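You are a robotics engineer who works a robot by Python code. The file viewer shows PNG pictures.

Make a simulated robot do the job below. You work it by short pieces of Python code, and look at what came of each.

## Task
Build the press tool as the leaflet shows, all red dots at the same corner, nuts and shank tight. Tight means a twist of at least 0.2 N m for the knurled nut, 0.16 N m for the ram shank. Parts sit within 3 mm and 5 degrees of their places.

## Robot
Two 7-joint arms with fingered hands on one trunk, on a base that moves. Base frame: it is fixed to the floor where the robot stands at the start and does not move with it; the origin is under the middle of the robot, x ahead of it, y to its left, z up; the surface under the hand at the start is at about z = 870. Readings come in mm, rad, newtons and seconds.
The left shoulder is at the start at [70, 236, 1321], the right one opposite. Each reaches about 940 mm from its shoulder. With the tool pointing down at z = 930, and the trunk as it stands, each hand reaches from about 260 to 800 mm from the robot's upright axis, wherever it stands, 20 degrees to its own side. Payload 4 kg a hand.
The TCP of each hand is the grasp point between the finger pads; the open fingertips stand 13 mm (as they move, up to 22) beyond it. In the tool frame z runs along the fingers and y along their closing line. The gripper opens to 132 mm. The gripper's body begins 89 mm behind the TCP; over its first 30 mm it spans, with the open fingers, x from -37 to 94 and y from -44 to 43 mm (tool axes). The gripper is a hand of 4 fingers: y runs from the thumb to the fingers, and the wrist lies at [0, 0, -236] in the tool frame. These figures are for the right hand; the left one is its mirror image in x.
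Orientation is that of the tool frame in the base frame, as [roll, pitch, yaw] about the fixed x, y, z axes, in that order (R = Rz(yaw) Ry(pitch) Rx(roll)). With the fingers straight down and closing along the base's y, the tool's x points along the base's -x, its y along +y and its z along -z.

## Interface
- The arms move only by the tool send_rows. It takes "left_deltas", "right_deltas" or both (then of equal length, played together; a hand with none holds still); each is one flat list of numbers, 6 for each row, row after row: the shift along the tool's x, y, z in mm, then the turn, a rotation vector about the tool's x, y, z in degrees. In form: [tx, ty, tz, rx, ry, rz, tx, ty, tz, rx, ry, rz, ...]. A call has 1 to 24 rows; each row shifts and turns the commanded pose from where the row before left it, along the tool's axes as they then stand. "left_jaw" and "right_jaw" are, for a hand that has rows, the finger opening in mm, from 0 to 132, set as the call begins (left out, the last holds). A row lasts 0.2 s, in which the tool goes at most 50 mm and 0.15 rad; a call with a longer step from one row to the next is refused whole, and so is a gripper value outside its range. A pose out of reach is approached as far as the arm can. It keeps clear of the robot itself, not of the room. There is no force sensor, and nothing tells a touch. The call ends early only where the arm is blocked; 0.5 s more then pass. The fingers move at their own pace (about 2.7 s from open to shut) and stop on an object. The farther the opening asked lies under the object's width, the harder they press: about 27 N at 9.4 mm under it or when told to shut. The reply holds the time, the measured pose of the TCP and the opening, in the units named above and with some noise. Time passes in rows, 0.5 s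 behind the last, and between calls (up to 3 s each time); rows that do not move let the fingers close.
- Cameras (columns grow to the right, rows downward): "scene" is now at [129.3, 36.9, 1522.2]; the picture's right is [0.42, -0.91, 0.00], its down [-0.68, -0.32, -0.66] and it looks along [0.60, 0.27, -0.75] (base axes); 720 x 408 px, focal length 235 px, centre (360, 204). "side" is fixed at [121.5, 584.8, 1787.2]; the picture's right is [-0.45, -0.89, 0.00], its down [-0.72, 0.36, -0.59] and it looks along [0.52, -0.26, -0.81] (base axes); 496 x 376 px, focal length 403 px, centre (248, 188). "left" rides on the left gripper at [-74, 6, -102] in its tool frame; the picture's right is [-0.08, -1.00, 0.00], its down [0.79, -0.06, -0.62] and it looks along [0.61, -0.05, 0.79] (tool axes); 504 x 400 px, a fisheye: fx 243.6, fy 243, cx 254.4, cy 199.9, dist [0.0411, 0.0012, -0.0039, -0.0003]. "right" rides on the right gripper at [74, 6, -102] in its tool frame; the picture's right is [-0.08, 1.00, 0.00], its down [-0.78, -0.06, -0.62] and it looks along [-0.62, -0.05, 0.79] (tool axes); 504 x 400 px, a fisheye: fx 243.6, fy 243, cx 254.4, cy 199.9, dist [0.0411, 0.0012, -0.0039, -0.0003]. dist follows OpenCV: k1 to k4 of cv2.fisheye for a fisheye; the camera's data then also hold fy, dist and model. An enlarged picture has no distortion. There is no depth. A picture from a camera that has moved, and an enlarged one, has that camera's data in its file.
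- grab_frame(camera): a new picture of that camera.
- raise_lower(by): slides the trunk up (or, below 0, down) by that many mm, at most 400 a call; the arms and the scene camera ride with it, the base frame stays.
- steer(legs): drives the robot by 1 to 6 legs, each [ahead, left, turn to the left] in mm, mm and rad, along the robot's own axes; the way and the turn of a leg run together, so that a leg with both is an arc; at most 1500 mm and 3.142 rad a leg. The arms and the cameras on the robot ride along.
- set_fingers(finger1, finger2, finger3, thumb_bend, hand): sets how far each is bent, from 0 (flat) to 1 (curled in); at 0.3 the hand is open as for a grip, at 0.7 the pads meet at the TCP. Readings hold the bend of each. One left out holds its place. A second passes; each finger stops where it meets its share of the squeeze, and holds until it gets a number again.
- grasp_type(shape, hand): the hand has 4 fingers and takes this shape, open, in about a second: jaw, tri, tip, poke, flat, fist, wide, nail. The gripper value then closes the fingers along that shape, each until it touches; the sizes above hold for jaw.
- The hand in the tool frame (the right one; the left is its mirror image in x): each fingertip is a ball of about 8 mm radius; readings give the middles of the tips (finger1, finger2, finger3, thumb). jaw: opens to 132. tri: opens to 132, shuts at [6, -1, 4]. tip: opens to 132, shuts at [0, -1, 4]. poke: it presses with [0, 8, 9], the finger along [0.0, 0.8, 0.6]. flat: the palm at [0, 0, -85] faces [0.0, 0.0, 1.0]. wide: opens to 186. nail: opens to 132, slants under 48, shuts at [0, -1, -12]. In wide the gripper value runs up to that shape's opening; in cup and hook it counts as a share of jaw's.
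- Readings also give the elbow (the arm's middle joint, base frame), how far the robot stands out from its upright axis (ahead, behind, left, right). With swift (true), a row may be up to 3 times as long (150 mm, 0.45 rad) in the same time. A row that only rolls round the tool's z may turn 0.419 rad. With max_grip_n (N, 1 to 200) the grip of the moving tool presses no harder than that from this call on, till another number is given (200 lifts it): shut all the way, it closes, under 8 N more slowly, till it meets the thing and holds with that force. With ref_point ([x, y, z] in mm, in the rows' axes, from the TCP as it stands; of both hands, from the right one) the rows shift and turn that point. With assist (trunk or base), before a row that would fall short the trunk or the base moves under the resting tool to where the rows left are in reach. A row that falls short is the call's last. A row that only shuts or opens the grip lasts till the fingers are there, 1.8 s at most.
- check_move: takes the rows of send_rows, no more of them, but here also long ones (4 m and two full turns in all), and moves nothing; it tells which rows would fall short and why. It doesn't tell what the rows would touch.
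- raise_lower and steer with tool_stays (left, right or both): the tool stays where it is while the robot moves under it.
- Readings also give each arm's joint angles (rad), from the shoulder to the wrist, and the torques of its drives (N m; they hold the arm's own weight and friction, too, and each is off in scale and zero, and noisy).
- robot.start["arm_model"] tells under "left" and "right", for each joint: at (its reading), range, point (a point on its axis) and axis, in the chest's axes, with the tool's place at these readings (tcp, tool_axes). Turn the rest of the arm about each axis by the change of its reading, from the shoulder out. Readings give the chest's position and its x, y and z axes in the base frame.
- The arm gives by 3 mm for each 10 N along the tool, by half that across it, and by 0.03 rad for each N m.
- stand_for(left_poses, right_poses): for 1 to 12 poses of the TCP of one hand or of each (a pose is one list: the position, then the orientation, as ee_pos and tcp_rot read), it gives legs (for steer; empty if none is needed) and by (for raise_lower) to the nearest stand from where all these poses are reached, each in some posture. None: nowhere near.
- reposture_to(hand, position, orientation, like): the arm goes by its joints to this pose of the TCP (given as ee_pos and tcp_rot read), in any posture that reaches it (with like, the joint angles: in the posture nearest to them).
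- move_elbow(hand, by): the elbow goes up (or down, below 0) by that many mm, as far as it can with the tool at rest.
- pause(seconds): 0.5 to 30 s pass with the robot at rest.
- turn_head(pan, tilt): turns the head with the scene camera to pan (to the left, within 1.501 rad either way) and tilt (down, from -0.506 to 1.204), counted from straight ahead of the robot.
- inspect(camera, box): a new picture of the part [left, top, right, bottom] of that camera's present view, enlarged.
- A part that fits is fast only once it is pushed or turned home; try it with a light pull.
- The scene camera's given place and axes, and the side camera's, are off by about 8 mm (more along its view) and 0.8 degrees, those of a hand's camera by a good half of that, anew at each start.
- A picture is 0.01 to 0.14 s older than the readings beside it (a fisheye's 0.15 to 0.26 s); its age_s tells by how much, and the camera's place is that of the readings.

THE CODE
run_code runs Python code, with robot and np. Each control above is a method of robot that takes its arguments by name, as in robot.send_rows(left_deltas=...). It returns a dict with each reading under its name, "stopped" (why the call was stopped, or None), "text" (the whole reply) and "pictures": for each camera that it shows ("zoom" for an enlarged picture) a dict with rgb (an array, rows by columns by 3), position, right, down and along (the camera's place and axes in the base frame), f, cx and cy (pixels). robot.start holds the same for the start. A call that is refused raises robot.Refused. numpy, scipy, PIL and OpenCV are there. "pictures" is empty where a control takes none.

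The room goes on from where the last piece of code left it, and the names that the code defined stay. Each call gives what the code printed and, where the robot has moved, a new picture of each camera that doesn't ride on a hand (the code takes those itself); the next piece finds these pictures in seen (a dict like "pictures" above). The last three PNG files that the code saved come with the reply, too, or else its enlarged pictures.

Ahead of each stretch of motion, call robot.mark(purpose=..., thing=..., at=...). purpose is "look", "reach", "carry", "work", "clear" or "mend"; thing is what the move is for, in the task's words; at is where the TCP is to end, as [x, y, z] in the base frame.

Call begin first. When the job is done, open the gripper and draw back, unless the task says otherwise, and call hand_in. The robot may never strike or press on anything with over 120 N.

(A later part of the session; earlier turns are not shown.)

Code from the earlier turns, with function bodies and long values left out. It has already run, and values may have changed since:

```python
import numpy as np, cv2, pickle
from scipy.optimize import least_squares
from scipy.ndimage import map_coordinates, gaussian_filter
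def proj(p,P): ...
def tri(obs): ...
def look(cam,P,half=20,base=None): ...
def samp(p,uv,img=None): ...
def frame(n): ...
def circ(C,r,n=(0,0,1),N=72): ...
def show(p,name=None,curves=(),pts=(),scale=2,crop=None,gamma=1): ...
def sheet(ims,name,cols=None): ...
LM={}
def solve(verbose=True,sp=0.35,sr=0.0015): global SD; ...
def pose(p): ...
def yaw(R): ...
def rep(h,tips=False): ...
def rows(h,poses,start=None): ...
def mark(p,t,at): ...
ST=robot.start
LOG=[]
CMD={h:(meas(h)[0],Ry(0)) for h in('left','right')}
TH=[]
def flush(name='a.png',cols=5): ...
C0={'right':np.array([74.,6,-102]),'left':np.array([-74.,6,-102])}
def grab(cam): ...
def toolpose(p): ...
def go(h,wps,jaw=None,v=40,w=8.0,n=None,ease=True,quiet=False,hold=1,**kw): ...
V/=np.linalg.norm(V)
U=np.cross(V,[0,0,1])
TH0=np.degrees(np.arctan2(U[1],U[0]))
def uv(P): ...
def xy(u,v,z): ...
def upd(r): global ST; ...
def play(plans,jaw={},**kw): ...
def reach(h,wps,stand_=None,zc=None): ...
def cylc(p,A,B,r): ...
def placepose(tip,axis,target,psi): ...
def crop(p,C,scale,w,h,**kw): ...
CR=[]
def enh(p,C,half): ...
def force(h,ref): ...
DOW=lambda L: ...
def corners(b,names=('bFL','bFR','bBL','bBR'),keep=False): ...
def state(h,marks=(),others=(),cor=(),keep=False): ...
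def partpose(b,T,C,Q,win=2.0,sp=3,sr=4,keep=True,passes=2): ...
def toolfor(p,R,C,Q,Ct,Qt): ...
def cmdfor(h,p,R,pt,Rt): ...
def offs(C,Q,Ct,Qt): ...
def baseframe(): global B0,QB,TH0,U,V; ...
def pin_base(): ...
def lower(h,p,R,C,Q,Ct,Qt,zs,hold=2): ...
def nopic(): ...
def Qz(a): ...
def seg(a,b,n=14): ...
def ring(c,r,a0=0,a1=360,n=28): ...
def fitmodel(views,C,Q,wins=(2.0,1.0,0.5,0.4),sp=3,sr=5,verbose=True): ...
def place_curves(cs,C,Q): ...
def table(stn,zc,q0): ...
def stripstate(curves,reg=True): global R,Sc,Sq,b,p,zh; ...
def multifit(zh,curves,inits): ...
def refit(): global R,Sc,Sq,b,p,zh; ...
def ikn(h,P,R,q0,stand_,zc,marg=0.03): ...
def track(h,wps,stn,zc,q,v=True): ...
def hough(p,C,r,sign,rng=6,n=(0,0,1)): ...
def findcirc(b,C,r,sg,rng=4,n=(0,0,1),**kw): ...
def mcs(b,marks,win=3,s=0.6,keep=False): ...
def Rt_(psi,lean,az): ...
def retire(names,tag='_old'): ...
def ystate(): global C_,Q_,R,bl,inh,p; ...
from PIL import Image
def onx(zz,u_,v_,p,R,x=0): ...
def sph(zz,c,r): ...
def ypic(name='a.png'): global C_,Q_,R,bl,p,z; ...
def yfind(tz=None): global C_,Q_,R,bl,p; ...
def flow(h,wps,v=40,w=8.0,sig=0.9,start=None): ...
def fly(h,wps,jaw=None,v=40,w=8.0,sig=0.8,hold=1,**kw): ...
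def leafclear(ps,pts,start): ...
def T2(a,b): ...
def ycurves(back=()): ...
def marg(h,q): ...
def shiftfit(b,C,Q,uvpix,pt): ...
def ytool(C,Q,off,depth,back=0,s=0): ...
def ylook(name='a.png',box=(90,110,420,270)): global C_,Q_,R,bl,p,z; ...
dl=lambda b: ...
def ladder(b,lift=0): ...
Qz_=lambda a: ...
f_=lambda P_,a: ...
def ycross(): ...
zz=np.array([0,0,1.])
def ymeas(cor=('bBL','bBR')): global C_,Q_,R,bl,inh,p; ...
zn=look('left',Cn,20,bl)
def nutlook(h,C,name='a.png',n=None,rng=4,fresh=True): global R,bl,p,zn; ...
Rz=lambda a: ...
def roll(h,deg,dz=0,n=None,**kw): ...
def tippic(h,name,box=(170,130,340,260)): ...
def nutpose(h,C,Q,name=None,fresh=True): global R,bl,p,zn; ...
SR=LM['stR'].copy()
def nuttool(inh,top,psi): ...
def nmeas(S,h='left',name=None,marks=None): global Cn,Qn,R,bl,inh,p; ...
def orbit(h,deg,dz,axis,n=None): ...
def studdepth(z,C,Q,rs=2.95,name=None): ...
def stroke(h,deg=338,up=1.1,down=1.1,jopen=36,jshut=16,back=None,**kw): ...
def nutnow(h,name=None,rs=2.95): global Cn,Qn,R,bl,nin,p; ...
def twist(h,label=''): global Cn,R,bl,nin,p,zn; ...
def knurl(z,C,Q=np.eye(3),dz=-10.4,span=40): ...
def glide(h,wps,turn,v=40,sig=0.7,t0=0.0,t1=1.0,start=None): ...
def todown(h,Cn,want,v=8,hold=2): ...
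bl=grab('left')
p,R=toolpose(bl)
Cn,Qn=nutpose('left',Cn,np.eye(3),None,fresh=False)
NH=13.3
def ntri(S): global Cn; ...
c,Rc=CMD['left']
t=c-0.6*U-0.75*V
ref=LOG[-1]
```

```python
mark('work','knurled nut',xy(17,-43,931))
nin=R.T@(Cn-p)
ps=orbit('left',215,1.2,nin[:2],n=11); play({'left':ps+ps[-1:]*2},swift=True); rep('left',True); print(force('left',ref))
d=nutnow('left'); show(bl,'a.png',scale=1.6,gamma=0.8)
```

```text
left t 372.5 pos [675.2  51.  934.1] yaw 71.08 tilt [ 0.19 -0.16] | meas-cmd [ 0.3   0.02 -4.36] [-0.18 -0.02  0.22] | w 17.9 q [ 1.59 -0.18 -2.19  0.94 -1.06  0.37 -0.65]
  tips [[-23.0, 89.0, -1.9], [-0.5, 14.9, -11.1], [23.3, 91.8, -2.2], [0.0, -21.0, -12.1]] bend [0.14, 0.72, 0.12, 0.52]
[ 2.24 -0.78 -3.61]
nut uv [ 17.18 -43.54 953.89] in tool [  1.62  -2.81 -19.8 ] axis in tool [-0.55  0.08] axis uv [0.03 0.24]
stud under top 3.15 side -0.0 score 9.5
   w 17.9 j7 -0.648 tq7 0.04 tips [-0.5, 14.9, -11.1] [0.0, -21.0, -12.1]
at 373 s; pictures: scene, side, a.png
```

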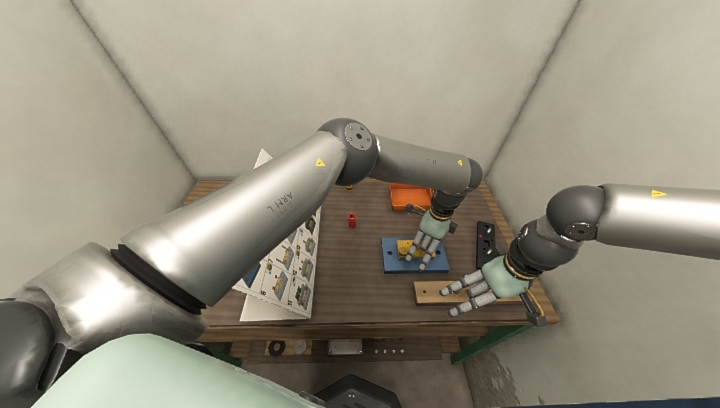

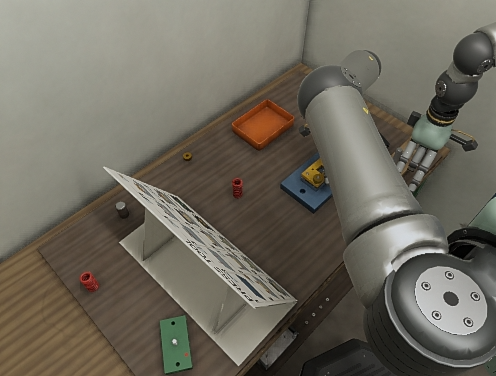

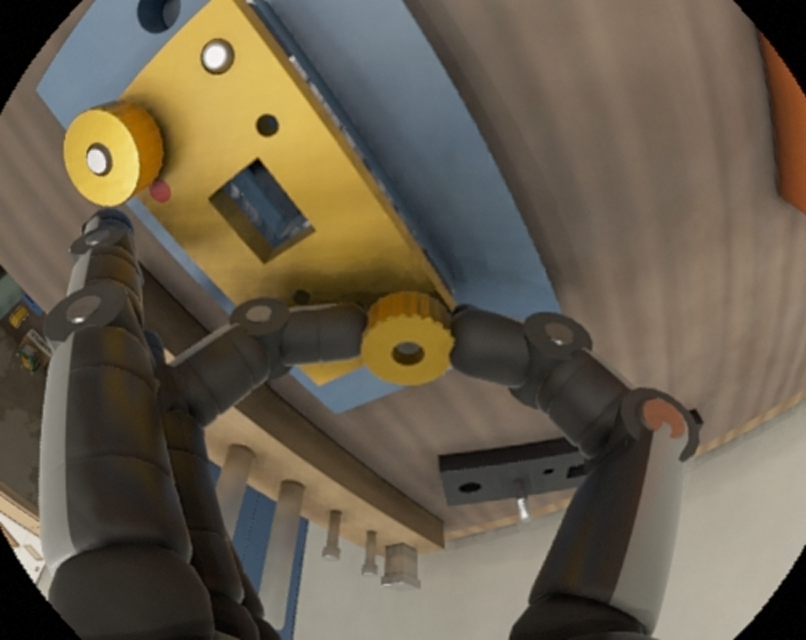

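```python
c,Rc=CMD['left']; t=c+R@np.array([nin[0]-0.2,nin[1]+0.3,0])+zz*1.2
play({'left':[(c,Rc),(t,Rc)]+[(t,Rc@Rz(-215*k/9)) for k in range(1,10)]},{'left':33},max_grip_n=200)
ps=[CMD['left']]*3+roll('left',212,0.74); play({'left':ps+ps[-1:]},{'left':15}); nin=np.array([0,-0.5,-18.5]); d=nutnow('left'); print(ST['time_s'],ST['left_fingertips'][0])
def nstroke(h,deg=212,down=0.74,jopen=33,jshut=15,up=0):
    ps=[CMD[h]]*2+roll(h,-deg,-up); play({h:ps},{h:jopen},max_grip_n=200)
    ps=[CMD[h]]*3+roll(h,deg,down); play({h:ps+ps[-1:]},{h:jshut})
for k in range(4):
    if abs(nin[0])>2.2 or nin[2]<-19.6: print('check'); break
    d0=d; nstroke('left'); d=nutnow('left'); print(ST['time_s'],'gain %.2f'%(d0-d))
    if d0-d<0.4: break
sheet([tippic('left',None,(170,130,340,300))],'a.png')
```

```text
nut uv [ 17.44 -43.16 954.  ] in tool [ -0.55  -0.25 -18.9 ] axis in tool [-0.5   0.27] axis uv [0.03 0.39]
stud under top 2.35 side -0.0 score 9.8
   w 17.1 j7 -0.604 tq7 -0.13 tips [-0.1, 14.1, -12.0] [0.1, -17.3, -14.0]
380.3 [-22.8, 79.5, 2.2]
nut uv [ 16.82 -42.8  953.29] in tool [  0.3   -0.12 -18.79] axis in tool [-0.71 -0.03] axis uv [0.21 0.22]
stud under top 1.60 side -0.0 score 9.6
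   w 16.6 j7 -0.616 tq7 -0.22 tips [-0.7, 13.6, -11.7] [0.0, -17.0, -13.9]
388.3 gain 0.75
nut uv [ 15.91 -44.12 952.72] in tool [  0.27  -0.85 -18.92] axis in tool [-0.78  0.09] axis uv [0.24 0.41]
stud under top 0.80 side -0.0 score 10.5
   w 17.1 j7 -0.599 tq7 -0.07 tips [0.1, 13.9, -12.0] [0.0, -18.0, -14.6]
395.9 gain 0.80
nut uv [ 18.9  -42.29 951.37] in tool [ -0.28  -0.75 -19.07] axis in tool [-0.65  0.18] axis uv [0.21 0.37]
stud under top 0.05 side -0.0 score 10.6
   w 16.9 j7 -0.618 tq7 -0.23 tips [-0.7, 14.1, -13.0] [0.1, -19.3, -14.4]
403.5 gain 0.75
nut uv [ 17.22 -43.9  951.48] in tool [  0.    -0.87 -19.58] axis in tool [-1.12  0.06] axis uv [0.05 0.43]
stud under top -0.80 side -0.0 score 10.1
   w 15.2 j7 -0.607 tq7 0.08 tips [-0.1, 13.1, -12.3] [0.0, -17.1, -14.7]
411.0 gain 0.85
at 411 s; pictures: scene, side, a.png
```

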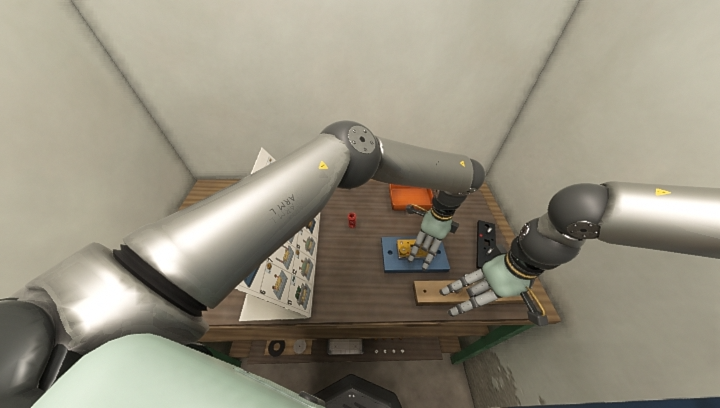

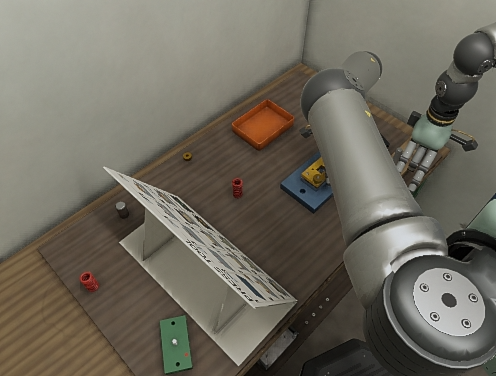

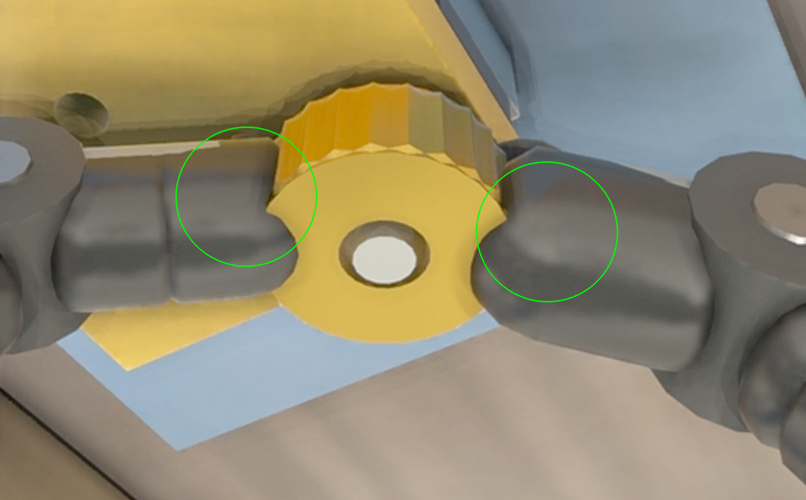

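```python
ps=[CMD['left']]*2+roll('left',-214,-1.3); play({'left':ps},{'left':33})
ps=[CMD['left']]*3+roll('left',185,0.6); play({'left':ps},{'left':10}); print('tq',ST['left_joint torques'][6])
r=upd(robot.pause(seconds=0.5)); nin=np.array([0,-0.7,-18.4]); d=nutnow('left'); print(knurl(zn,Cn),yaw(R)-TH0)
sheet([tippic('left',None,(170,130,340,300))],'a.png')
```

```text
tq -0.25
nut uv [ 17.69 -42.77 950.6 ] in tool [  0.82  -0.74 -18.71] axis in tool [-0.78 -0.23] axis uv [-0.19  0.18]
stud under top -1.40 side -0.0 score 9.6
   w 17.1 j7 -0.091 tq7 -0.18 tips [0.0, 16.3, -12.1] [-0.4, -18.2, -13.1]
(np.float64(5.26426614836901), np.float64(0.11791086448172752), 24) 85.29897514305426
at 419 s; pictures: scene, side, a.png
```

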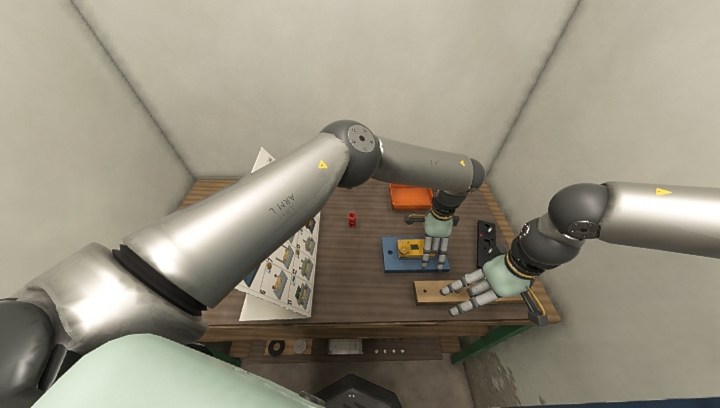

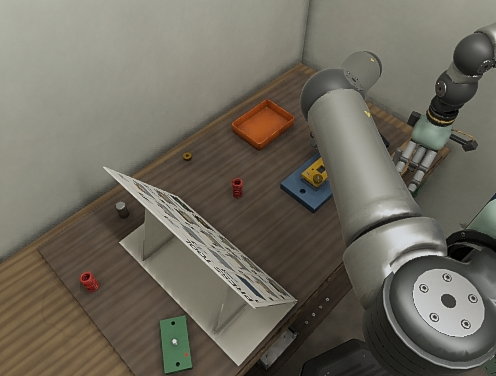

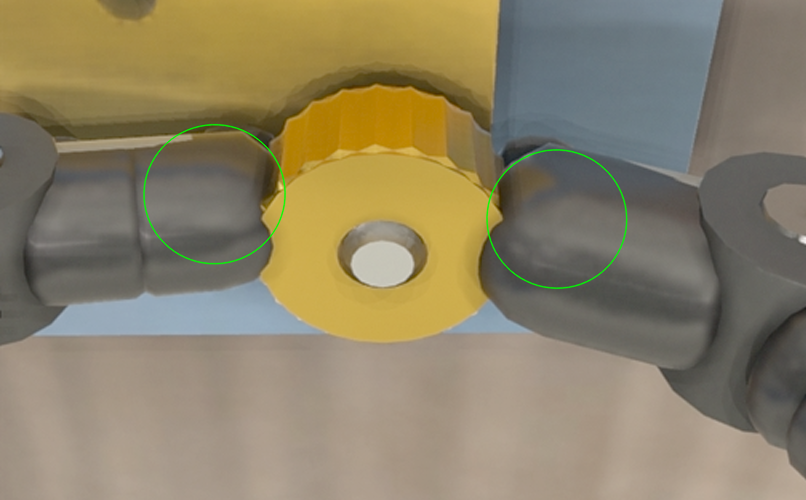

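```python
TH.clear()
for k in range(2):
    play({'left':roll('left',10)}); print('tq',ST['left_joint torques'][6]); r=upd(robot.pause(seconds=0.5)); twist('left','+%d'%(10*k+10))
flush('a.png',5); d=nutnow('left')
```

```text
tq -0.13
+10 yaw 93.3 (cmd 92.9) tq7 -0.09 knurl 5.5 (0.11,24) nut in tool [  3.7  -0.1 -18.7] tips y 16.3 -17.9 x 0.0 -0.4 outer 76.9 78.2
tq -0.15
+20 yaw 83.3 (cmd 82.9) tq7 -0.16 knurl 5.5 (0.12,24) nut in tool [  3.4   0.3 -18.7] tips y 16.3 -17.9 x 0.0 -0.4 outer 76.9 78.2
nut uv [ 17.97 -44.12 950.04] in tool [  3.54   0.33 -18.49] axis in tool [-0.96  0.06] axis uv [-0.06  0.16]
stud under top -1.40 side -0.0 score 9.4
   w 17.3 j7 -0.471 tq7 -0.16 tips [0.0, 16.3, -12.1] [-0.4, -17.9, -13.1]
at 421 s; pictures: scene, side, a.png
```

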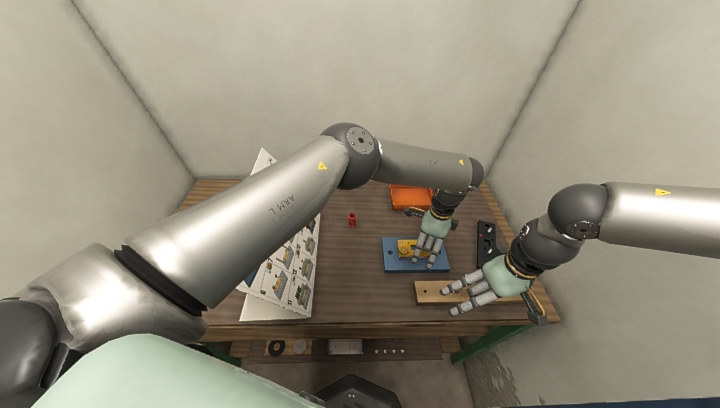

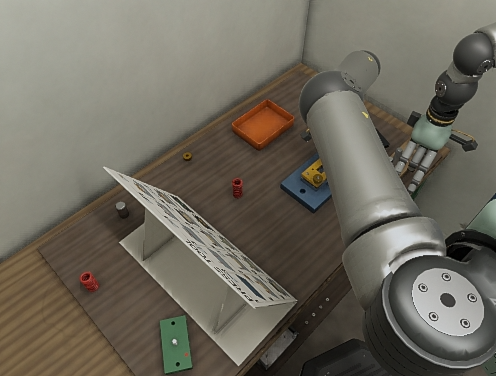

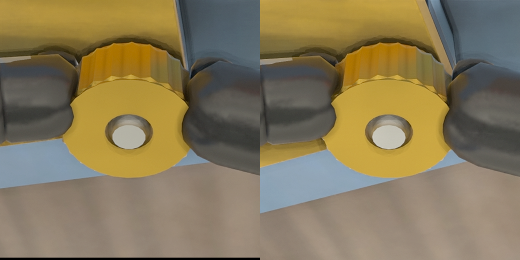

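```python
ps=[CMD['left']]*2+roll('left',-42); play({'left':ps+ps[-1:]},{'left':33}); nin=np.array([0.5,-0.5,-18.7]); TH.clear(); twist('left','open')
ps=[CMD['left']]*4; play({'left':ps},{'left':0}); twist('left','shut')
play({'left':roll('left',17)}); print('tq',ST['left_joint torques'][6]); r=upd(robot.pause(seconds=0.5)); twist('left','+17')
flush('a.png',5)
```

```text
open yaw 125.3 (cmd 124.9) tq7 -0.01 knurl 6.4 (0.12,24) nut in tool [  0.7  -0.8 -18.7] tips y 25.3 -26.1 x 1.2 0.1 outer 103.3 101.7
shut yaw 125.0 (cmd 124.9) tq7 0.08 knurl 11.0 (0.11,24) nut in tool [  1.2  -1.5 -18.7] tips y 13.4 -16.3 x -0.5 0.3 outer 94.0 94.0
tq -0.29
+17 yaw 108.8 (cmd 107.9) tq7 -0.24 knurl 4.8 (0.12,24) nut in tool [ -0.7  -1.  -18.7] tips y 12.3 -16.3 x -0.6 0.3 outer 82.5 77.6
at 427 s; pictures: scene, side, a.png
```

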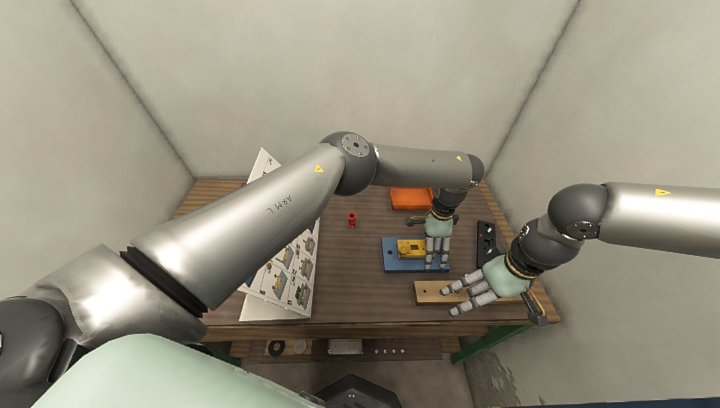

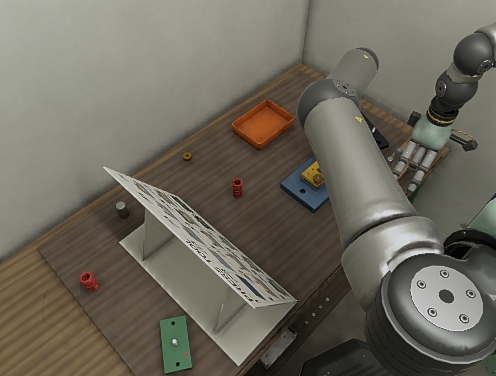

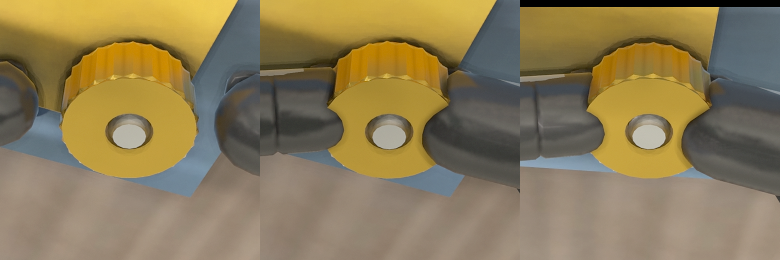

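```python
TH.clear(); play({'left':roll('left',7)}); print('tq',ST['left_joint torques'][6]); r=upd(robot.pause(seconds=0.5)); twist('left','+24')
flush('a.png',5)
```

```text
tq -0.38
+24 yaw 101.7 (cmd 100.9) tq7 -0.25 knurl 0.9 (0.13,24) nut in tool [ -0.8  -1.  -18.7] tips y 12.3 -16.3 x -0.6 0.3 outer 79.1 77.6
at 428 s; pictures: scene, side, a.png
```

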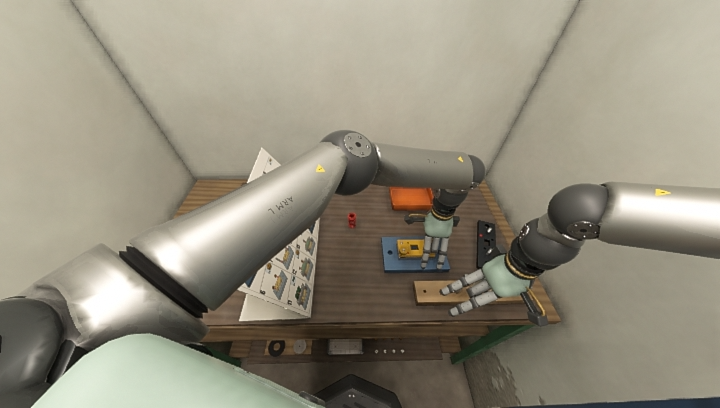

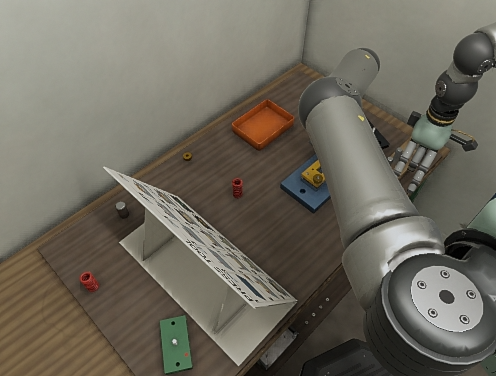

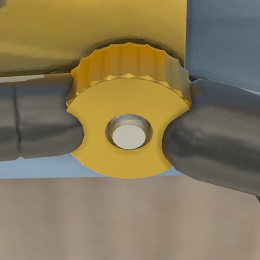

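```python
mark('clear','knurled nut',xy(130,260,1060))
c,Rc=CMD['left']; cr,Rr=CMD['right']
play({'left':[(c,Rc)]*3+[(c+zz*k,Rc) for k in (8,22,30,30)],'right':[(cr+zz*k,Rr) for k in (3,8,14,19,22,22,22,22)]},{'left':36}); TH.clear(); nin=nin+[0,0,30]; twist('left','released')
r=upd(robot.grasp_type(shape='tip',hand='right'))
P1=LM['p1'].copy(); P2=LM['p2'].copy(); print(uv(P1),uv(P2))
c,Rc=CMD['left']; cr,Rr=CMD['right']
pl=glide('left',[(c+zz*45+15*V,30),xy(90,170,1040),xy(130,260,1060)],250-(yaw(Rc)-TH0),v=30,t0=0.1)
pr=flow('right',[(np.r_[P1[:2],1036],TH0-90)],w=9,sig=0.6); print(len(pl),len(pr))
for h_,ps_ in (('left',pl),('right',pr)): print(robot.check_move(**{h_+'_deltas':rows(h_,ps_)})['text'][:200])
reach('right',[(np.r_[P1[:2],1036],TH0-40),(np.r_[P1[:2],1036],TH0-90),(np.r_[P1[:2],990],TH0-90),(np.r_[P2[:2],990],TH0-90),(xy(0,78,1030),TH0-90),(xy(0,78,990),TH0-90),(xy(0,-78,990),TH0-90)])
flush('a.png')
```

```text
released yaw 101.2 (cmd 100.9) tq7 -0.02 knurl 1.6 (0.18,24) nut in tool [-1.2 -0.6 11.3] tips y 26.2 -28.2 x 0.3 0.9 outer 102.0 100.1
[-128.76  -96.84 1004.4 ] [-128.79 -141.95 1004.38]
15 14
every row is in reach
left fingertips at the last pose, as now bent (base frame): [[790.0, 345.0, 1067.0], [714.0, 370.0, 1066.0], [789.0, 391.0, 1065.0], [660.0, 372.0, 1068.0]]
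every row is in reach
right fingertips at the last pose, as now bent (base frame): [[647.0, 7.0, 1049.0], [626.0, -25.0, 1030.0], [660.0, -38.0, 1048.0], [486.0, -70.0, 1032.0]]
   [-129.  -97. 1036.] [ 1.89  0.53 -2.06  1.93 -1.17  0.15  1.71] miss 0.0 elbow [-317. -284. 1452.]
   [-129.  -97. 1036.] [ 1.83  0.55 -1.98  1.92 -1.25  0.12  2.56] miss 0.0 elbow [-318. -290. 1435.]
   [-129.  -97.  990.] [ 1.75  0.53 -2.02  1.88 -1.19  0.04  2.53] miss 0.0 elbow [-309. -288. 1409.]
   [-129. -142.  990.] [ 1.76  0.62 -2.05  1.84 -1.18  0.06  2.41] miss 0.0 elbow [-332. -308. 1410.]
   [  -0.   78. 1030.] [ 1.74 -0.07 -1.94  1.26 -1.26  0.28  2.56] miss 0.0 elbow [-209. -104. 1416.]
   [ -0.  78. 990.] [ 1.68 -0.09 -1.98  1.22 -1.21  0.24  2.55] miss 0.0 elbow [-206. -100. 1392.]
   [  0. -78. 990.] [ 1.72  0.21 -2.07  1.3  -1.16  0.26  2.33] miss 0.0 elbow [-240. -198. 1403.]
at 432 s; pictures: scene, side, a.png
```

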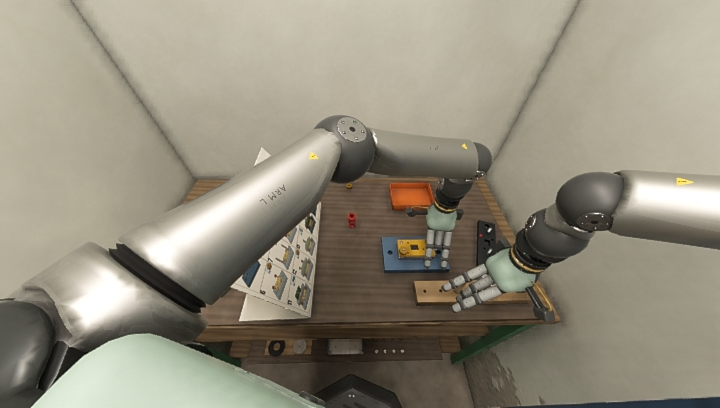

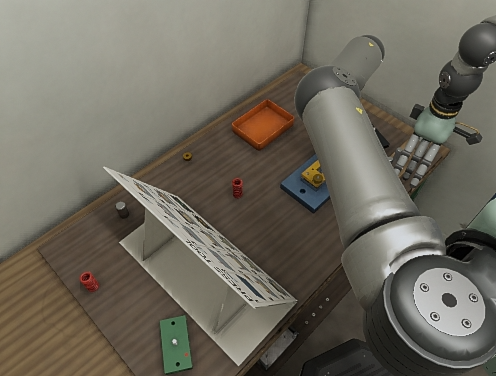

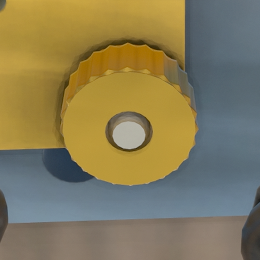

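```python
src='''
def handpts(h):
    "spheres (x,y,z,r) in the tool frame that cover the hand as it is now bent"
    s=1 if h=='right' else -1; T=np.array(ST[h+'_fingertips'],float); out=[]
    for i,t in enumerate(T):
        root=np.array([t[0],35,-95.]) if i<3 else np.array([0,-35,-95.])
        kn=np.array([t[0],np.sign(root[1])*max(abs(t[1])*0.75+22,50),-45.])
        for a,b in((t,kn),(kn,root)):
            out+=[list(a+(b-a)*f)+[9 if (a is t and f==0) else 13] for f in (0,.33,.66)]
    out+=[[0,0,z,50] for z in(-120,-150,-190,-236)]+[[s*76,5,-105,24],[s*50,5,-125,16],[-s*45,0,-115,20]]
    return np.array(out,float)
def handgap(pl,pr):
    A=handpts('left');B=handpts('right');N=max(len(pl),len(pr));out=[]
    for k in range(N):
        (a,Ra),(b,Rb)=pl[min(k,len(pl)-1)],pr[min(k,len(pr)-1)]
        out.append(int((np.linalg.norm((a+A[:,:3]@Ra.T)[:,None]-(b+B[:,:3]@Rb.T)[None],axis=-1)-A[:,3][:,None]-B[:,3][None]).min()))
    return out
'''
exec(src); open('lib14.py','a').write(src)
pr2=[CMD['right']]*4+pr; g=handgap(pl,pr2); print(g)
if min(g)>25:
    mark('reach','pillar',np.r_[P1[:2],992])
    play({'left':pl,'right':pr2+pr2[-1:]*3},{'right':34},swift=True); rep('left'); rep('right',True); print(uv(ST['right_elbow']),ST['chest position'])
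    br=grab('right'); p,R=toolpose(br); show(br,'a.png',scale=2,gamma=0.8,curves=[circ(P1,6.3),circ(P2,6.3)])
```

```text
[84, 74, 70, 79, 91, 98, 105, 118, 138, 166, 195, 212, 233, 251, 259, 263, 266, 263]
left t 437.2 pos [ 688.9  372.  1054.7] yaw -91.59 tilt [ 0.51 -0.11] | meas-cmd [-1.32 -0.03 -5.3 ] [0.14 0.04 0.31] | w 36.2 q [ 1.83  0.65 -2.02  1.46 -1.31  0.22  2.38]
right t 437.2 pos [ 556.6  -47.2 1036.9] yaw -71.88 tilt [-0.19  0.03] | meas-cmd [1.49 0.34 0.9 ] [-0.19  0.03  0.02] | w 33.8 q [ 1.83  0.55 -1.99  1.93 -1.23  0.11  2.56]
  tips [[22.4, 103.7, -13.1], [0.3, 24.9, 5.3], [-22.8, 102.0, -12.0], [0.0, -27.0, 3.3]] bend [0.01, 0.6, 0.01, 0.59]
[-316.67 -289.35 1439.8 ] [84.5, 119.3, 1371.9]
at 437 s; pictures: scene, side, a.png
```

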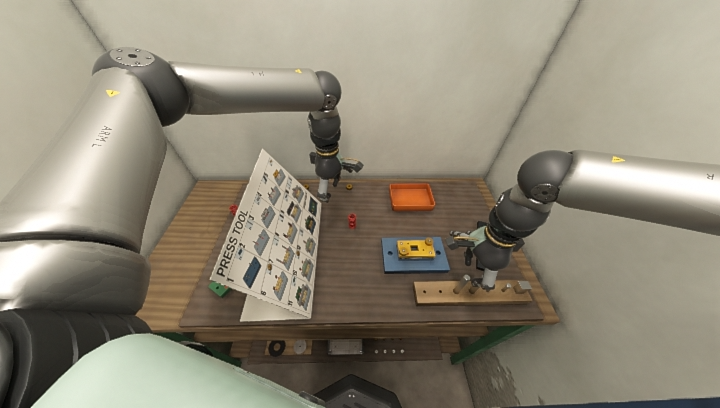

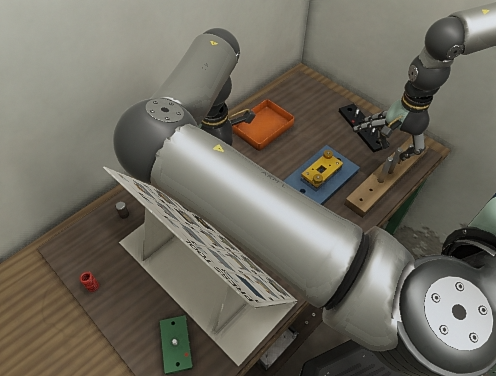

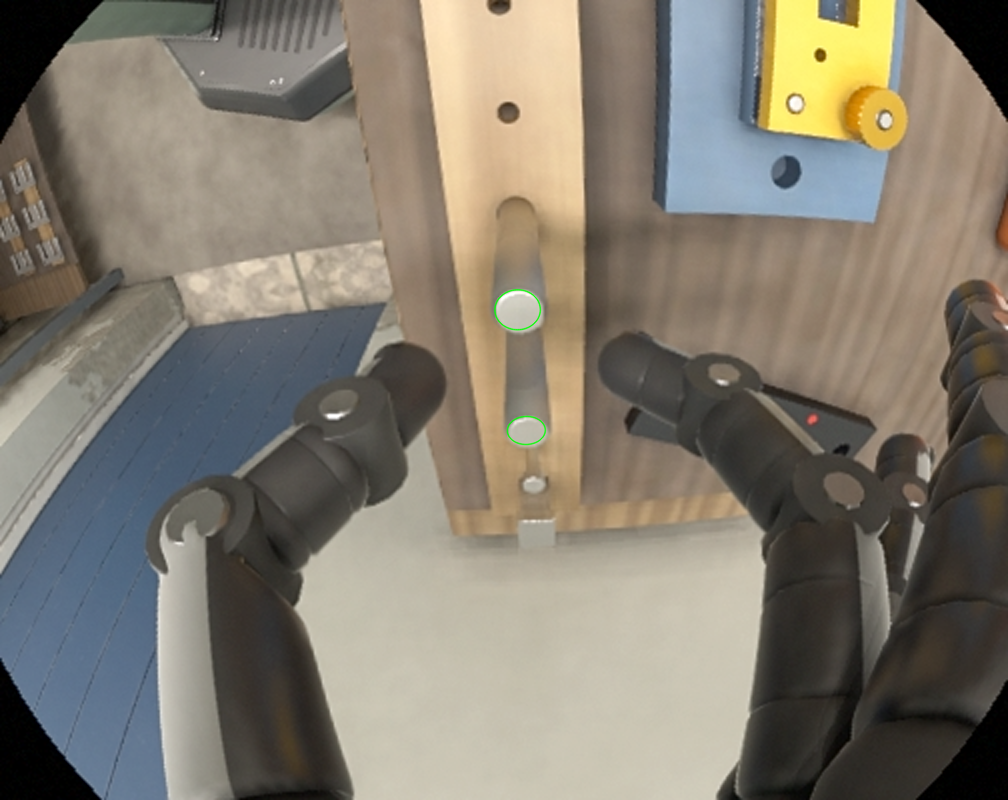

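```python
HM=[('hL',8.3,1),('hR',8.3,1)]
bs=grab('side'); mcs(bs,HM+[('Ydot',3.48,0)]); corners(bs)
br,p,R=state('right',[('hR',8.3,1),('p1',6.2,0),('p2',6.2,0)],others=[('scene',HM)],cor=('bFR','bBR'))
for n in ('p1','p2'):
    zp,C2,r2,inl=findcirc(br,LM[n],6.2,0,3); print(n,uv(C2),r2,inl,'in tool',R.T@(C2-p))
zp=look('right',LM['p1'],14,br); show(zp,'a.png',scale=1.2)
```

```text
side hL(0.0,-0.2) ~hR(-0.1,0.1) ~Ydot(-3.4,2.7)
side ~bFL(-4.3,1.8) ~bFR(-0.0,-0.5) ~bBL(0.6,0.6) ~bBR(0.0,-0.2)
right hR(1.3,0.0) p1(1.1,-1.0) ~p2(1.0,-1.1)
right bFR(0.7,-0.3) bBR(1.5,0.1)
scene hL(0.1,0.1) hR(0.0,0.1)
true [ 556.06  -46.93 1035.85] uv [-127.67  -96.56 1035.85] true-read [-0.54  0.27 -1.05] rot [-0.01 -0.02  0.13] cam [ 63.57   1.47 -87.76]
p1 [-128.55  -97.27 1004.1 ] 6.284043579781519 0.7777777777777778 in tool [-0.61 -0.84 31.76]
p2 [-128.66 -142.22 1004.08] 6.530192412195354 0.8111111111111111 in tool [-45.55  -1.08  31.93]
at 437 s; pictures: a.png
```

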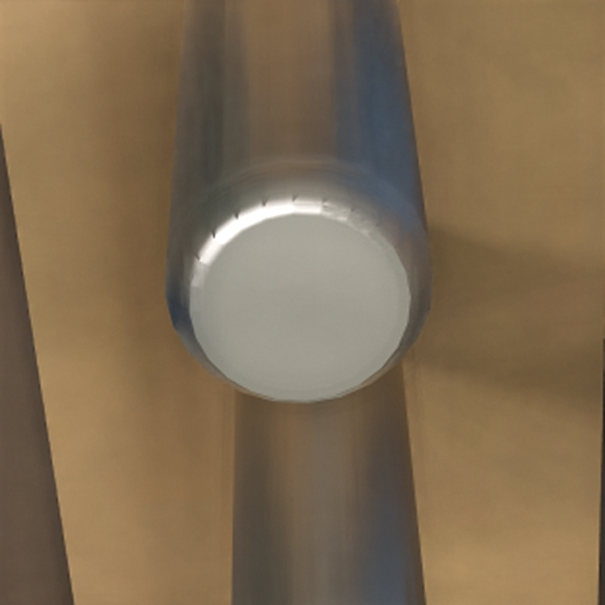

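```python
C2=findcirc(br,LM['p1'],6.25,0,3)[1]
todown('right',C2,(-0.2,-0.8,-10),v=12,hold=2)
br=grab('right'); p,R=toolpose(br); zp,C2,r2,inl=findcirc(br,p+R@np.array([-0.2,-0.8,-10]),6.25,0,3); print('in tool',R.T@(C2-p),r2,inl)
c,Rc=CMD['right']; dx=np.clip((R.T@(C2-p))[0]+0.2,-1.5,1.5)*0.7; t=c+Rc[:,0]*dx
play({'right':[(t,Rc)]*10},{'right':0},max_grip_n=15); rep('right',True)
br=grab('right'); p,R=toolpose(br); zp,C2,r2,inl=findcirc(br,p+R@np.array([-0.2,-0.8,-10]),6.25,0,3); print('in tool',R.T@(C2-p),r2,inl)
sheet([tippic('right',None,(170,110,340,280))],'a.png')
```

```text
right t 438.9 pos [557.  -48.8 995. ] yaw -71.88 tilt [-0.19  0.03] | meas-cmd [ 1.8  -0.75  0.75] [-0.4   0.05  0.02] | w 33.8 q [ 1.77  0.53 -2.04  1.89 -1.17  0.05  2.54]
in tool [  0.78  -1.76 -10.  ] 6.477989273352282 0.7555555555555555
right t 442.1 pos [556.5 -46.6 994.5] yaw -71.88 tilt [-0.17 -0.03] | meas-cmd [1.51 0.8  0.25] [-0.38 -0.02  0.02] | w 11.8 q [ 1.77  0.53 -2.04  1.89 -1.17  0.04  2.54]
  tips [[22.2, 78.7, 3.5], [-0.1, 11.1, 5.2], [-23.2, 78.2, 2.6], [0.3, -17.0, 3.0]] bend [0.25, 0.69, 0.26, 0.65]
in tool [  0.74  -2.74 -10.  ] 6.568028004731355 0.8
at 442 s; pictures: scene, side, a.png
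```

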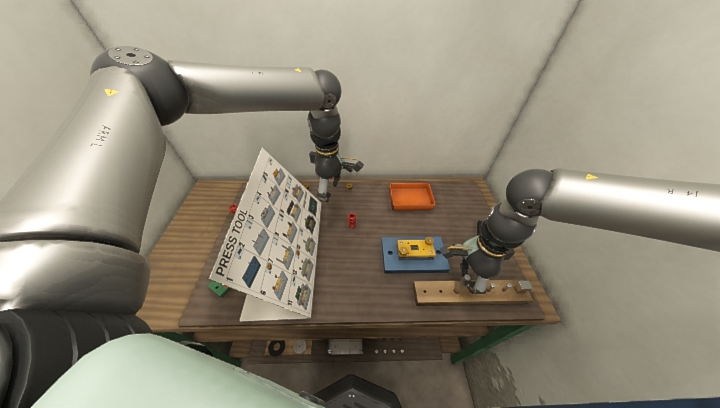

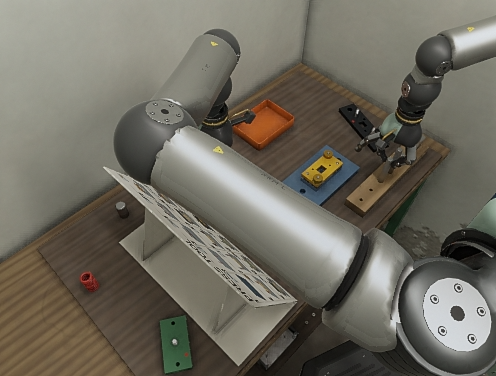

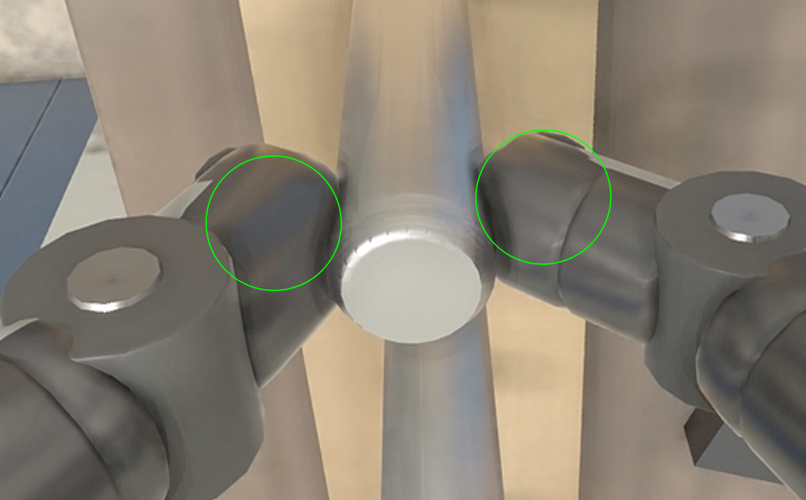

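```python
mark('carry','pillar',xy(0,78.1,995))
c,Rc=CMD['right']; ref=LOG[-1]
go('right',[(c+zz*45,None,9)],hold=2); print(force('right',ref)); rep('right',True)
br=grab('right'); p,R=toolpose(br); bc=grab('scene'); bs=grab('side'); mcs(bc,HM); solve(False)
A=p+R@np.array([0.5,-2.5,-10]); B=A-zz*118
zr=look('right',[A,B],12,br); zc=look('scene',B+zz*30,30,bc); zs=look('side',B+zz*30,30,bs)
sheet([show(zr,None,scale=1.5,curves=cylc(zr,A,B,8)+[circ(B,8)]),crop(zc,B+zz*30,2,500,756,curves=cylc(zc,A,B,8)+[circ(B,8)]),crop(zs,B+zz*30,2,500,750,curves=cylc(zs,A,B,8)+[circ(B,8)])],'a.png')
```

```text
right t 444.0 pos [ 556.5  -48.  1038.8] yaw -71.88 tilt [-0.19  0.03] | meas-cmd [ 1.51 -0.6  -0.45] [-0.4   0.05  0.02] | w 11.8 q [ 1.86  0.55 -2.01  1.94 -1.23  0.13  2.57]
[ 1.73  1.46 -3.3 ]
right t 444.0 pos [ 556.5  -48.  1038.8] yaw -71.88 tilt [-0.19  0.03] | meas-cmd [ 1.51 -0.6  -0.45] [-0.4   0.05  0.02] | w 11.8 q [ 1.86  0.55 -2.01  1.94 -1.23  0.13  2.57]
  tips [[22.2, 78.7, 3.5], [-0.1, 11.1, 5.2], [-23.2, 78.2, 2.6], [0.3, -17.0, 3.0]] bend [0.25, 0.69, 0.26, 0.65]
scene hL(-0.0,0.1) hR(-0.1,0.1)
at 444 s; pictures: scene, side
```

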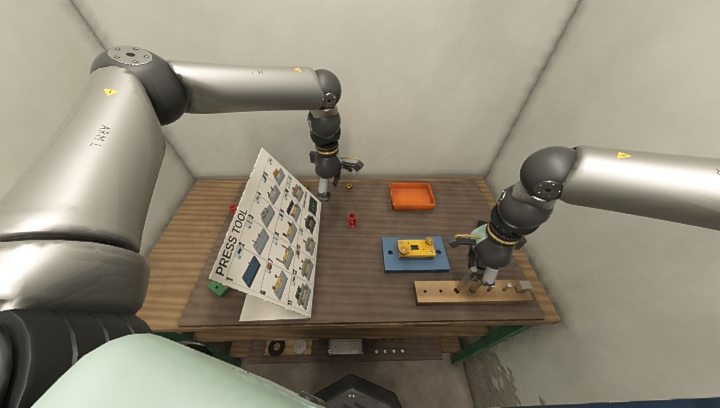

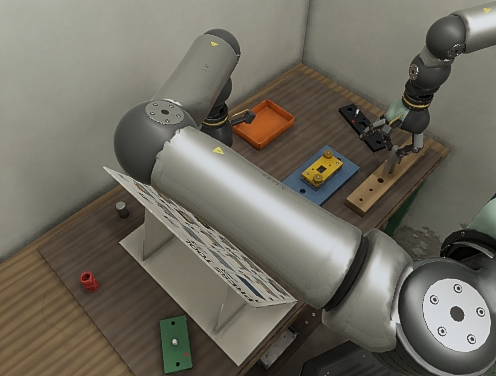

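```python
import os; print(Image.open('a.png').size, os.path.getsize('a.png'))
sheet([show(zr,None,scale=1.4,curves=cylc(zr,A,B,8)+[circ(B,8)]),crop(zc,B+zz*30,1.7,400,690,curves=cylc(zc,A,B,8)+[circ(B,8)]),crop(zs,B+zz*30,1.8,400,670,curves=cylc(zs,A,B,8)+[circ(B,8)])],'b.png')
print(Image.open('b.png').size)
```

```text
(2268, 756) 1137712
(2118, 706)
at 444 s; pictures: none, as the robot has not moved
```

```python
def hcat(ims,name):
    h=max(i.shape[0] for i in ims); o=np.concatenate([np.pad(i,((0,h-i.shape[0]),(0,4),(0,0))) for i in ims],1); Image.fromarray(o).save(name)
hcat([show(zr,None,scale=1.4,curves=cylc(zr,A,B,8)+[circ(B,8)])[:,150:560],crop(zc,B+zz*30,1.7,400,690,curves=cylc(zc,A,B,8)+[circ(B,8)]),crop(zs,B+zz*30,1.8,400,670,curves=cylc(zs,A,B,8)+[circ(B,8)])],'a.png')
```

```text
at 444 s; pictures: a.png
```

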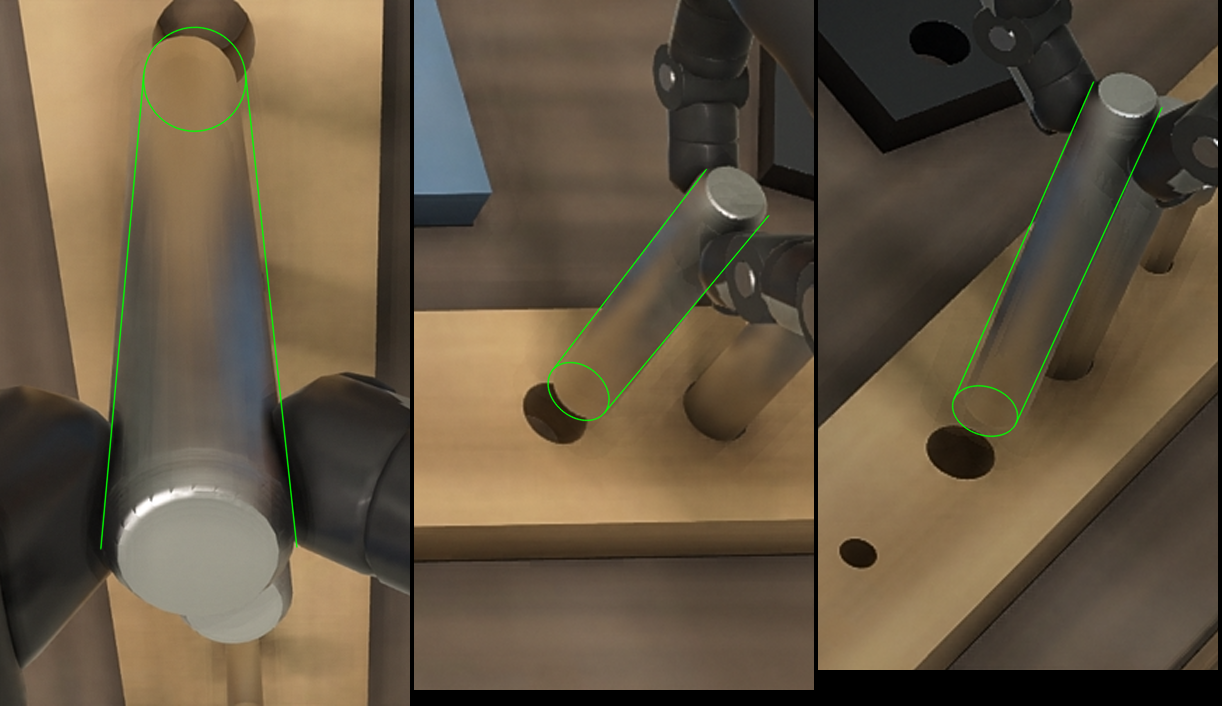

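```python
HL=LM['hL'].copy(); HR=LM['hR'].copy()
At=np.array([0.5,-2.6,-10.]); Bt=np.array([0.4,-3.5,106.])
pt,Rt=placepose(Bt,Bt-At,HL+zz*7,TH0-90); pc,Rc=cmdfor('right',p,R,pt,Rt); c=CMD['right'][0]
wps=[(c+zz*28+12*U+15*V,None,28),(pc+zz*58-28*U-30*V,Rc,38),(pc+zz*45,Rc,25),(pc,Rc,16)]
ps=flow('right',wps,sig=0.6); print(len(ps),np.array([uv(q+Q@Bt).round() for q,Q in ps]).T); print(min(handgap([CMD['left']],ps)))
play({'right':ps+ps[-1:]*3}); rep('right',True)
def pview(H,name='a.png'):
    global br,p,R,A,B,zr,zc,zs,bc,bs
    br,p,R=state('right',HM+[('Ydot',3.48,0)],others=[('scene',HM)],cor=('bFL','bBL','bFR','bBR')); bc=grab('scene'); bs=grab('side')
    A=p+R@At; B=p+R@Bt; print('end off hole',(B-H)@QB,'lean',np.degrees((A-B)@QB/116)[:2])
    zr=look('right',B,14,br); zc=look('scene',B+zz*10,20,bc); zs=look('side',B+zz*10,20,bs); CR.clear()
    a=(A-B)/np.linalg.norm(A-B); cu=lambda z_:cylc(z_,B+2*a,B+40*a,8)[:0]+[circ(H,8.3)]
    hcat([crop(enh(zr,B,14),B,1.6,520,600,curves=cu(zr)),crop(enh(zc,B,14),B+zz*8,4,520,600,curves=cu(zc)),crop(enh(zs,B,14),B+zz*8,4,520,600,curves=cu(zs))],name)
pview(HL)
```

```text
12 [[-130. -121. -103.  -82.  -60.  -39.  -20.   -6.   -1.   -1.   -1.   -1.]
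 [ -93.  -81.  -57.  -26.    5.   36.   59.   75.   80.   80.   80.   80.]
 [ 938.  954.  963.  966.  968.  970.  967.  959.  945.  930.  917.  914.]]
60
right t 447.1 pos [ 626.6  161.1 1018.3] yaw -72.40 tilt [ 0.38 -0.64] | meas-cmd [ 2.26  1.38 -1.44] [-0.2  -0.18 -0.24] | w 11.8 q [ 1.75 -0.07 -1.98  1.29 -1.2   0.28  2.61]
  tips [[22.2, 78.7, 3.5], [-0.1, 11.1, 5.2], [-23.2, 78.2, 2.6], [0.3, -17.0, 3.0]] bend [0.25, 0.69, 0.26, 0.65]
right ~hL(0.2,0.7) ~hR(3.0,1.6) ~Ydot(3.5,-0.8)
right bFL(-0.2,0.8) bBL(0.3,0.9) bFR(-0.0,0.1) ~bBR(0.0,0.5)
scene ~hL(0.3,0.3) hR(0.1,0.2)
true [ 626.59  160.19 1017.66] uv [   3.71   78.41 1017.66] true-read [-0.01 -0.91 -0.64] rot [0.01 0.2  0.18] cam [ 63.52   1.45 -87.73]
end off hole [1.21 1.16 5.37] lean [-0.09 -0.19]
at 447 s; pictures: scene, side, a.png
```

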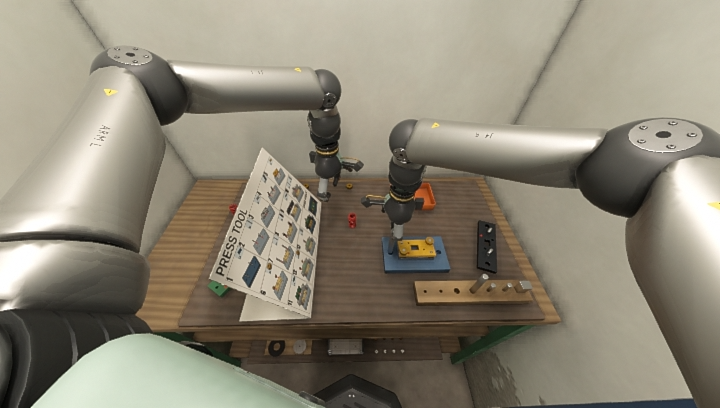

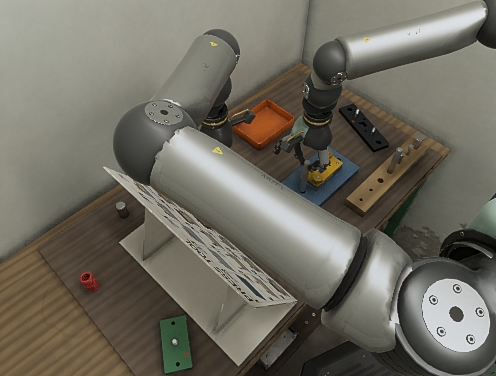

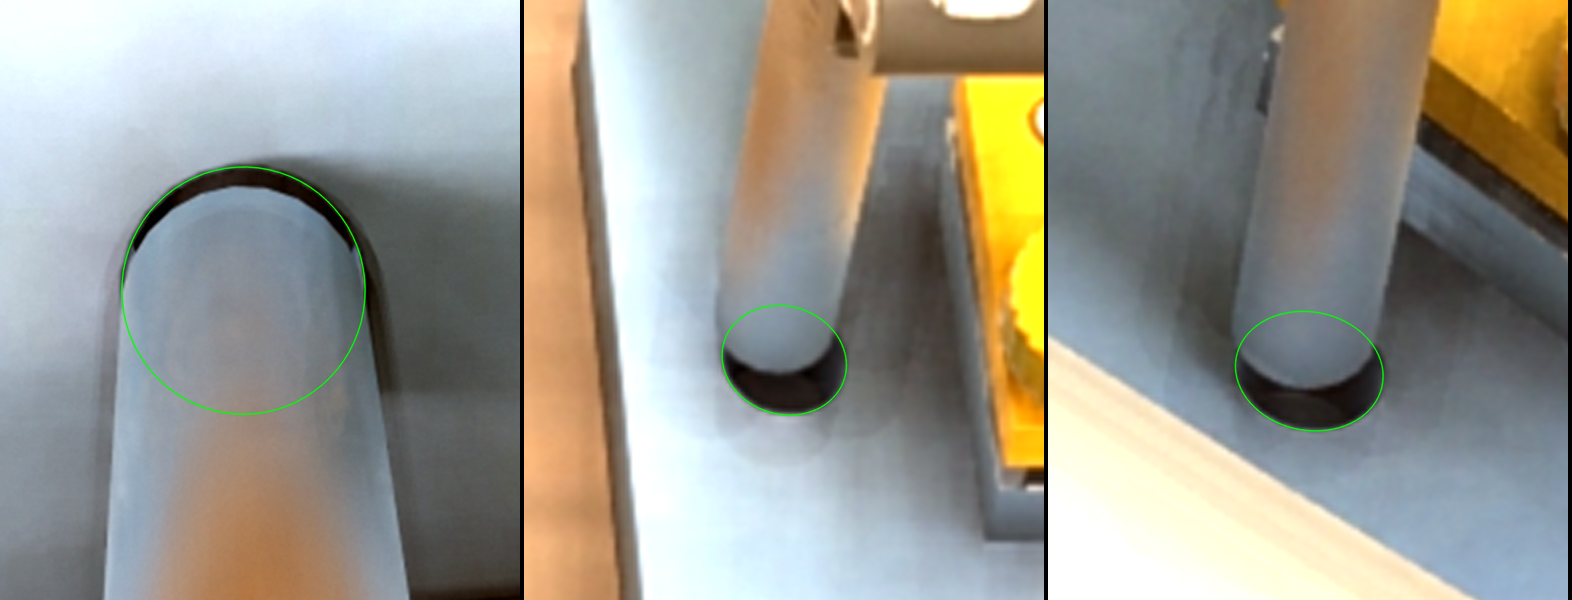

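```python
src='''
def rimfit(views,B,a,r,span=52,wins=(1.8,1.0,0.6,0.4)):
    "centre of the lower rim of an upright pin from its outline against a darker ground"
    B=np.array(B,float); e1,e2=frame(a)
    for win in wins:
        E=[]
        for z in views:
            o=pose(z)[0]; a0=np.arctan2((o-B)@e2,(o-B)@e1); t=a0+np.radians(np.linspace(-span,span,25)); D=np.outer(np.cos(t),e1)+np.outer(np.sin(t),e2)
            rr=r+np.linspace(-win,win,41)*(1 if z['cam'] in C0 else 1.4); I=samp(z,proj(z,(B+D[:,None,:]*rr[None,:,None]).reshape(-1,3)).reshape(25,-1,2),gaussian_filter(z['rgb'].astype(np.float32),(.8,.8,0))).sum(-1)
            g=-np.gradient(I,axis=1); w=np.clip(g-0.6*g.max(1,keepdims=True),0,None)+1e-9; e=(w*rr).sum(1)/w.sum(1); gm=g.max(1)
            for Di,ei,gi in zip(D,e,gm):
                if gi>0.35*np.percentile(gm,80): X=B+Di*ei; E.append((o,(X-o)/np.linalg.norm(X-o),0.05 if z['cam'] in C0 else 0.15))
        O=np.array([x[0] for x in E]);Dd=np.array([x[1] for x in E]);S=np.array([x[2] for x in E])
        def f(x):
            H=O+Dd*(((x-O)@a)/(Dd@a))[:,None]; return np.r_[(np.linalg.norm(H-x,axis=1)-r)/S,(x-B)/4]
        s=least_squares(f,B,loss='cauchy',f_scale=2); B=s.x
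    print('rim inl %.2f'%(np.abs(s.fun[:-3])<2).mean(),'sd',np.sqrt(np.diag(np.linalg.inv(s.jac.T@s.jac))).round(2)); return B
'''
exec(src); open('lib14.py','a').write(src)
a=(A-B)/np.linalg.norm(A-B); Br=rimfit([zr,zc,zs],HL+zz*7.5+0.5*V,a,8.0); print('rim off hole',(Br-HL)@QB,'in tool',R.T@(Br-p))
zp,A2,r2,inl=findcirc(br,A,6.4,0,2); print('top',R.T@(A2-p),r2,inl)
hcat([crop(enh(z_,Br,14),Br,k,420,420,curves=[circ(Br,8,a)]) for z_,k in((zr,1.4),(zc,4),(zs,4))],'a.png')
```

```text
rim inl 0.74 sd [0.02 0.03 0.09]
rim off hole [0.13 1.85 9.85] in tool [  1.1   -4.54 101.51]
top [  0.84  -2.4  -10.  ] 6.547265498170629 0.7555555555555555
at 447 s; pictures: a.png
```

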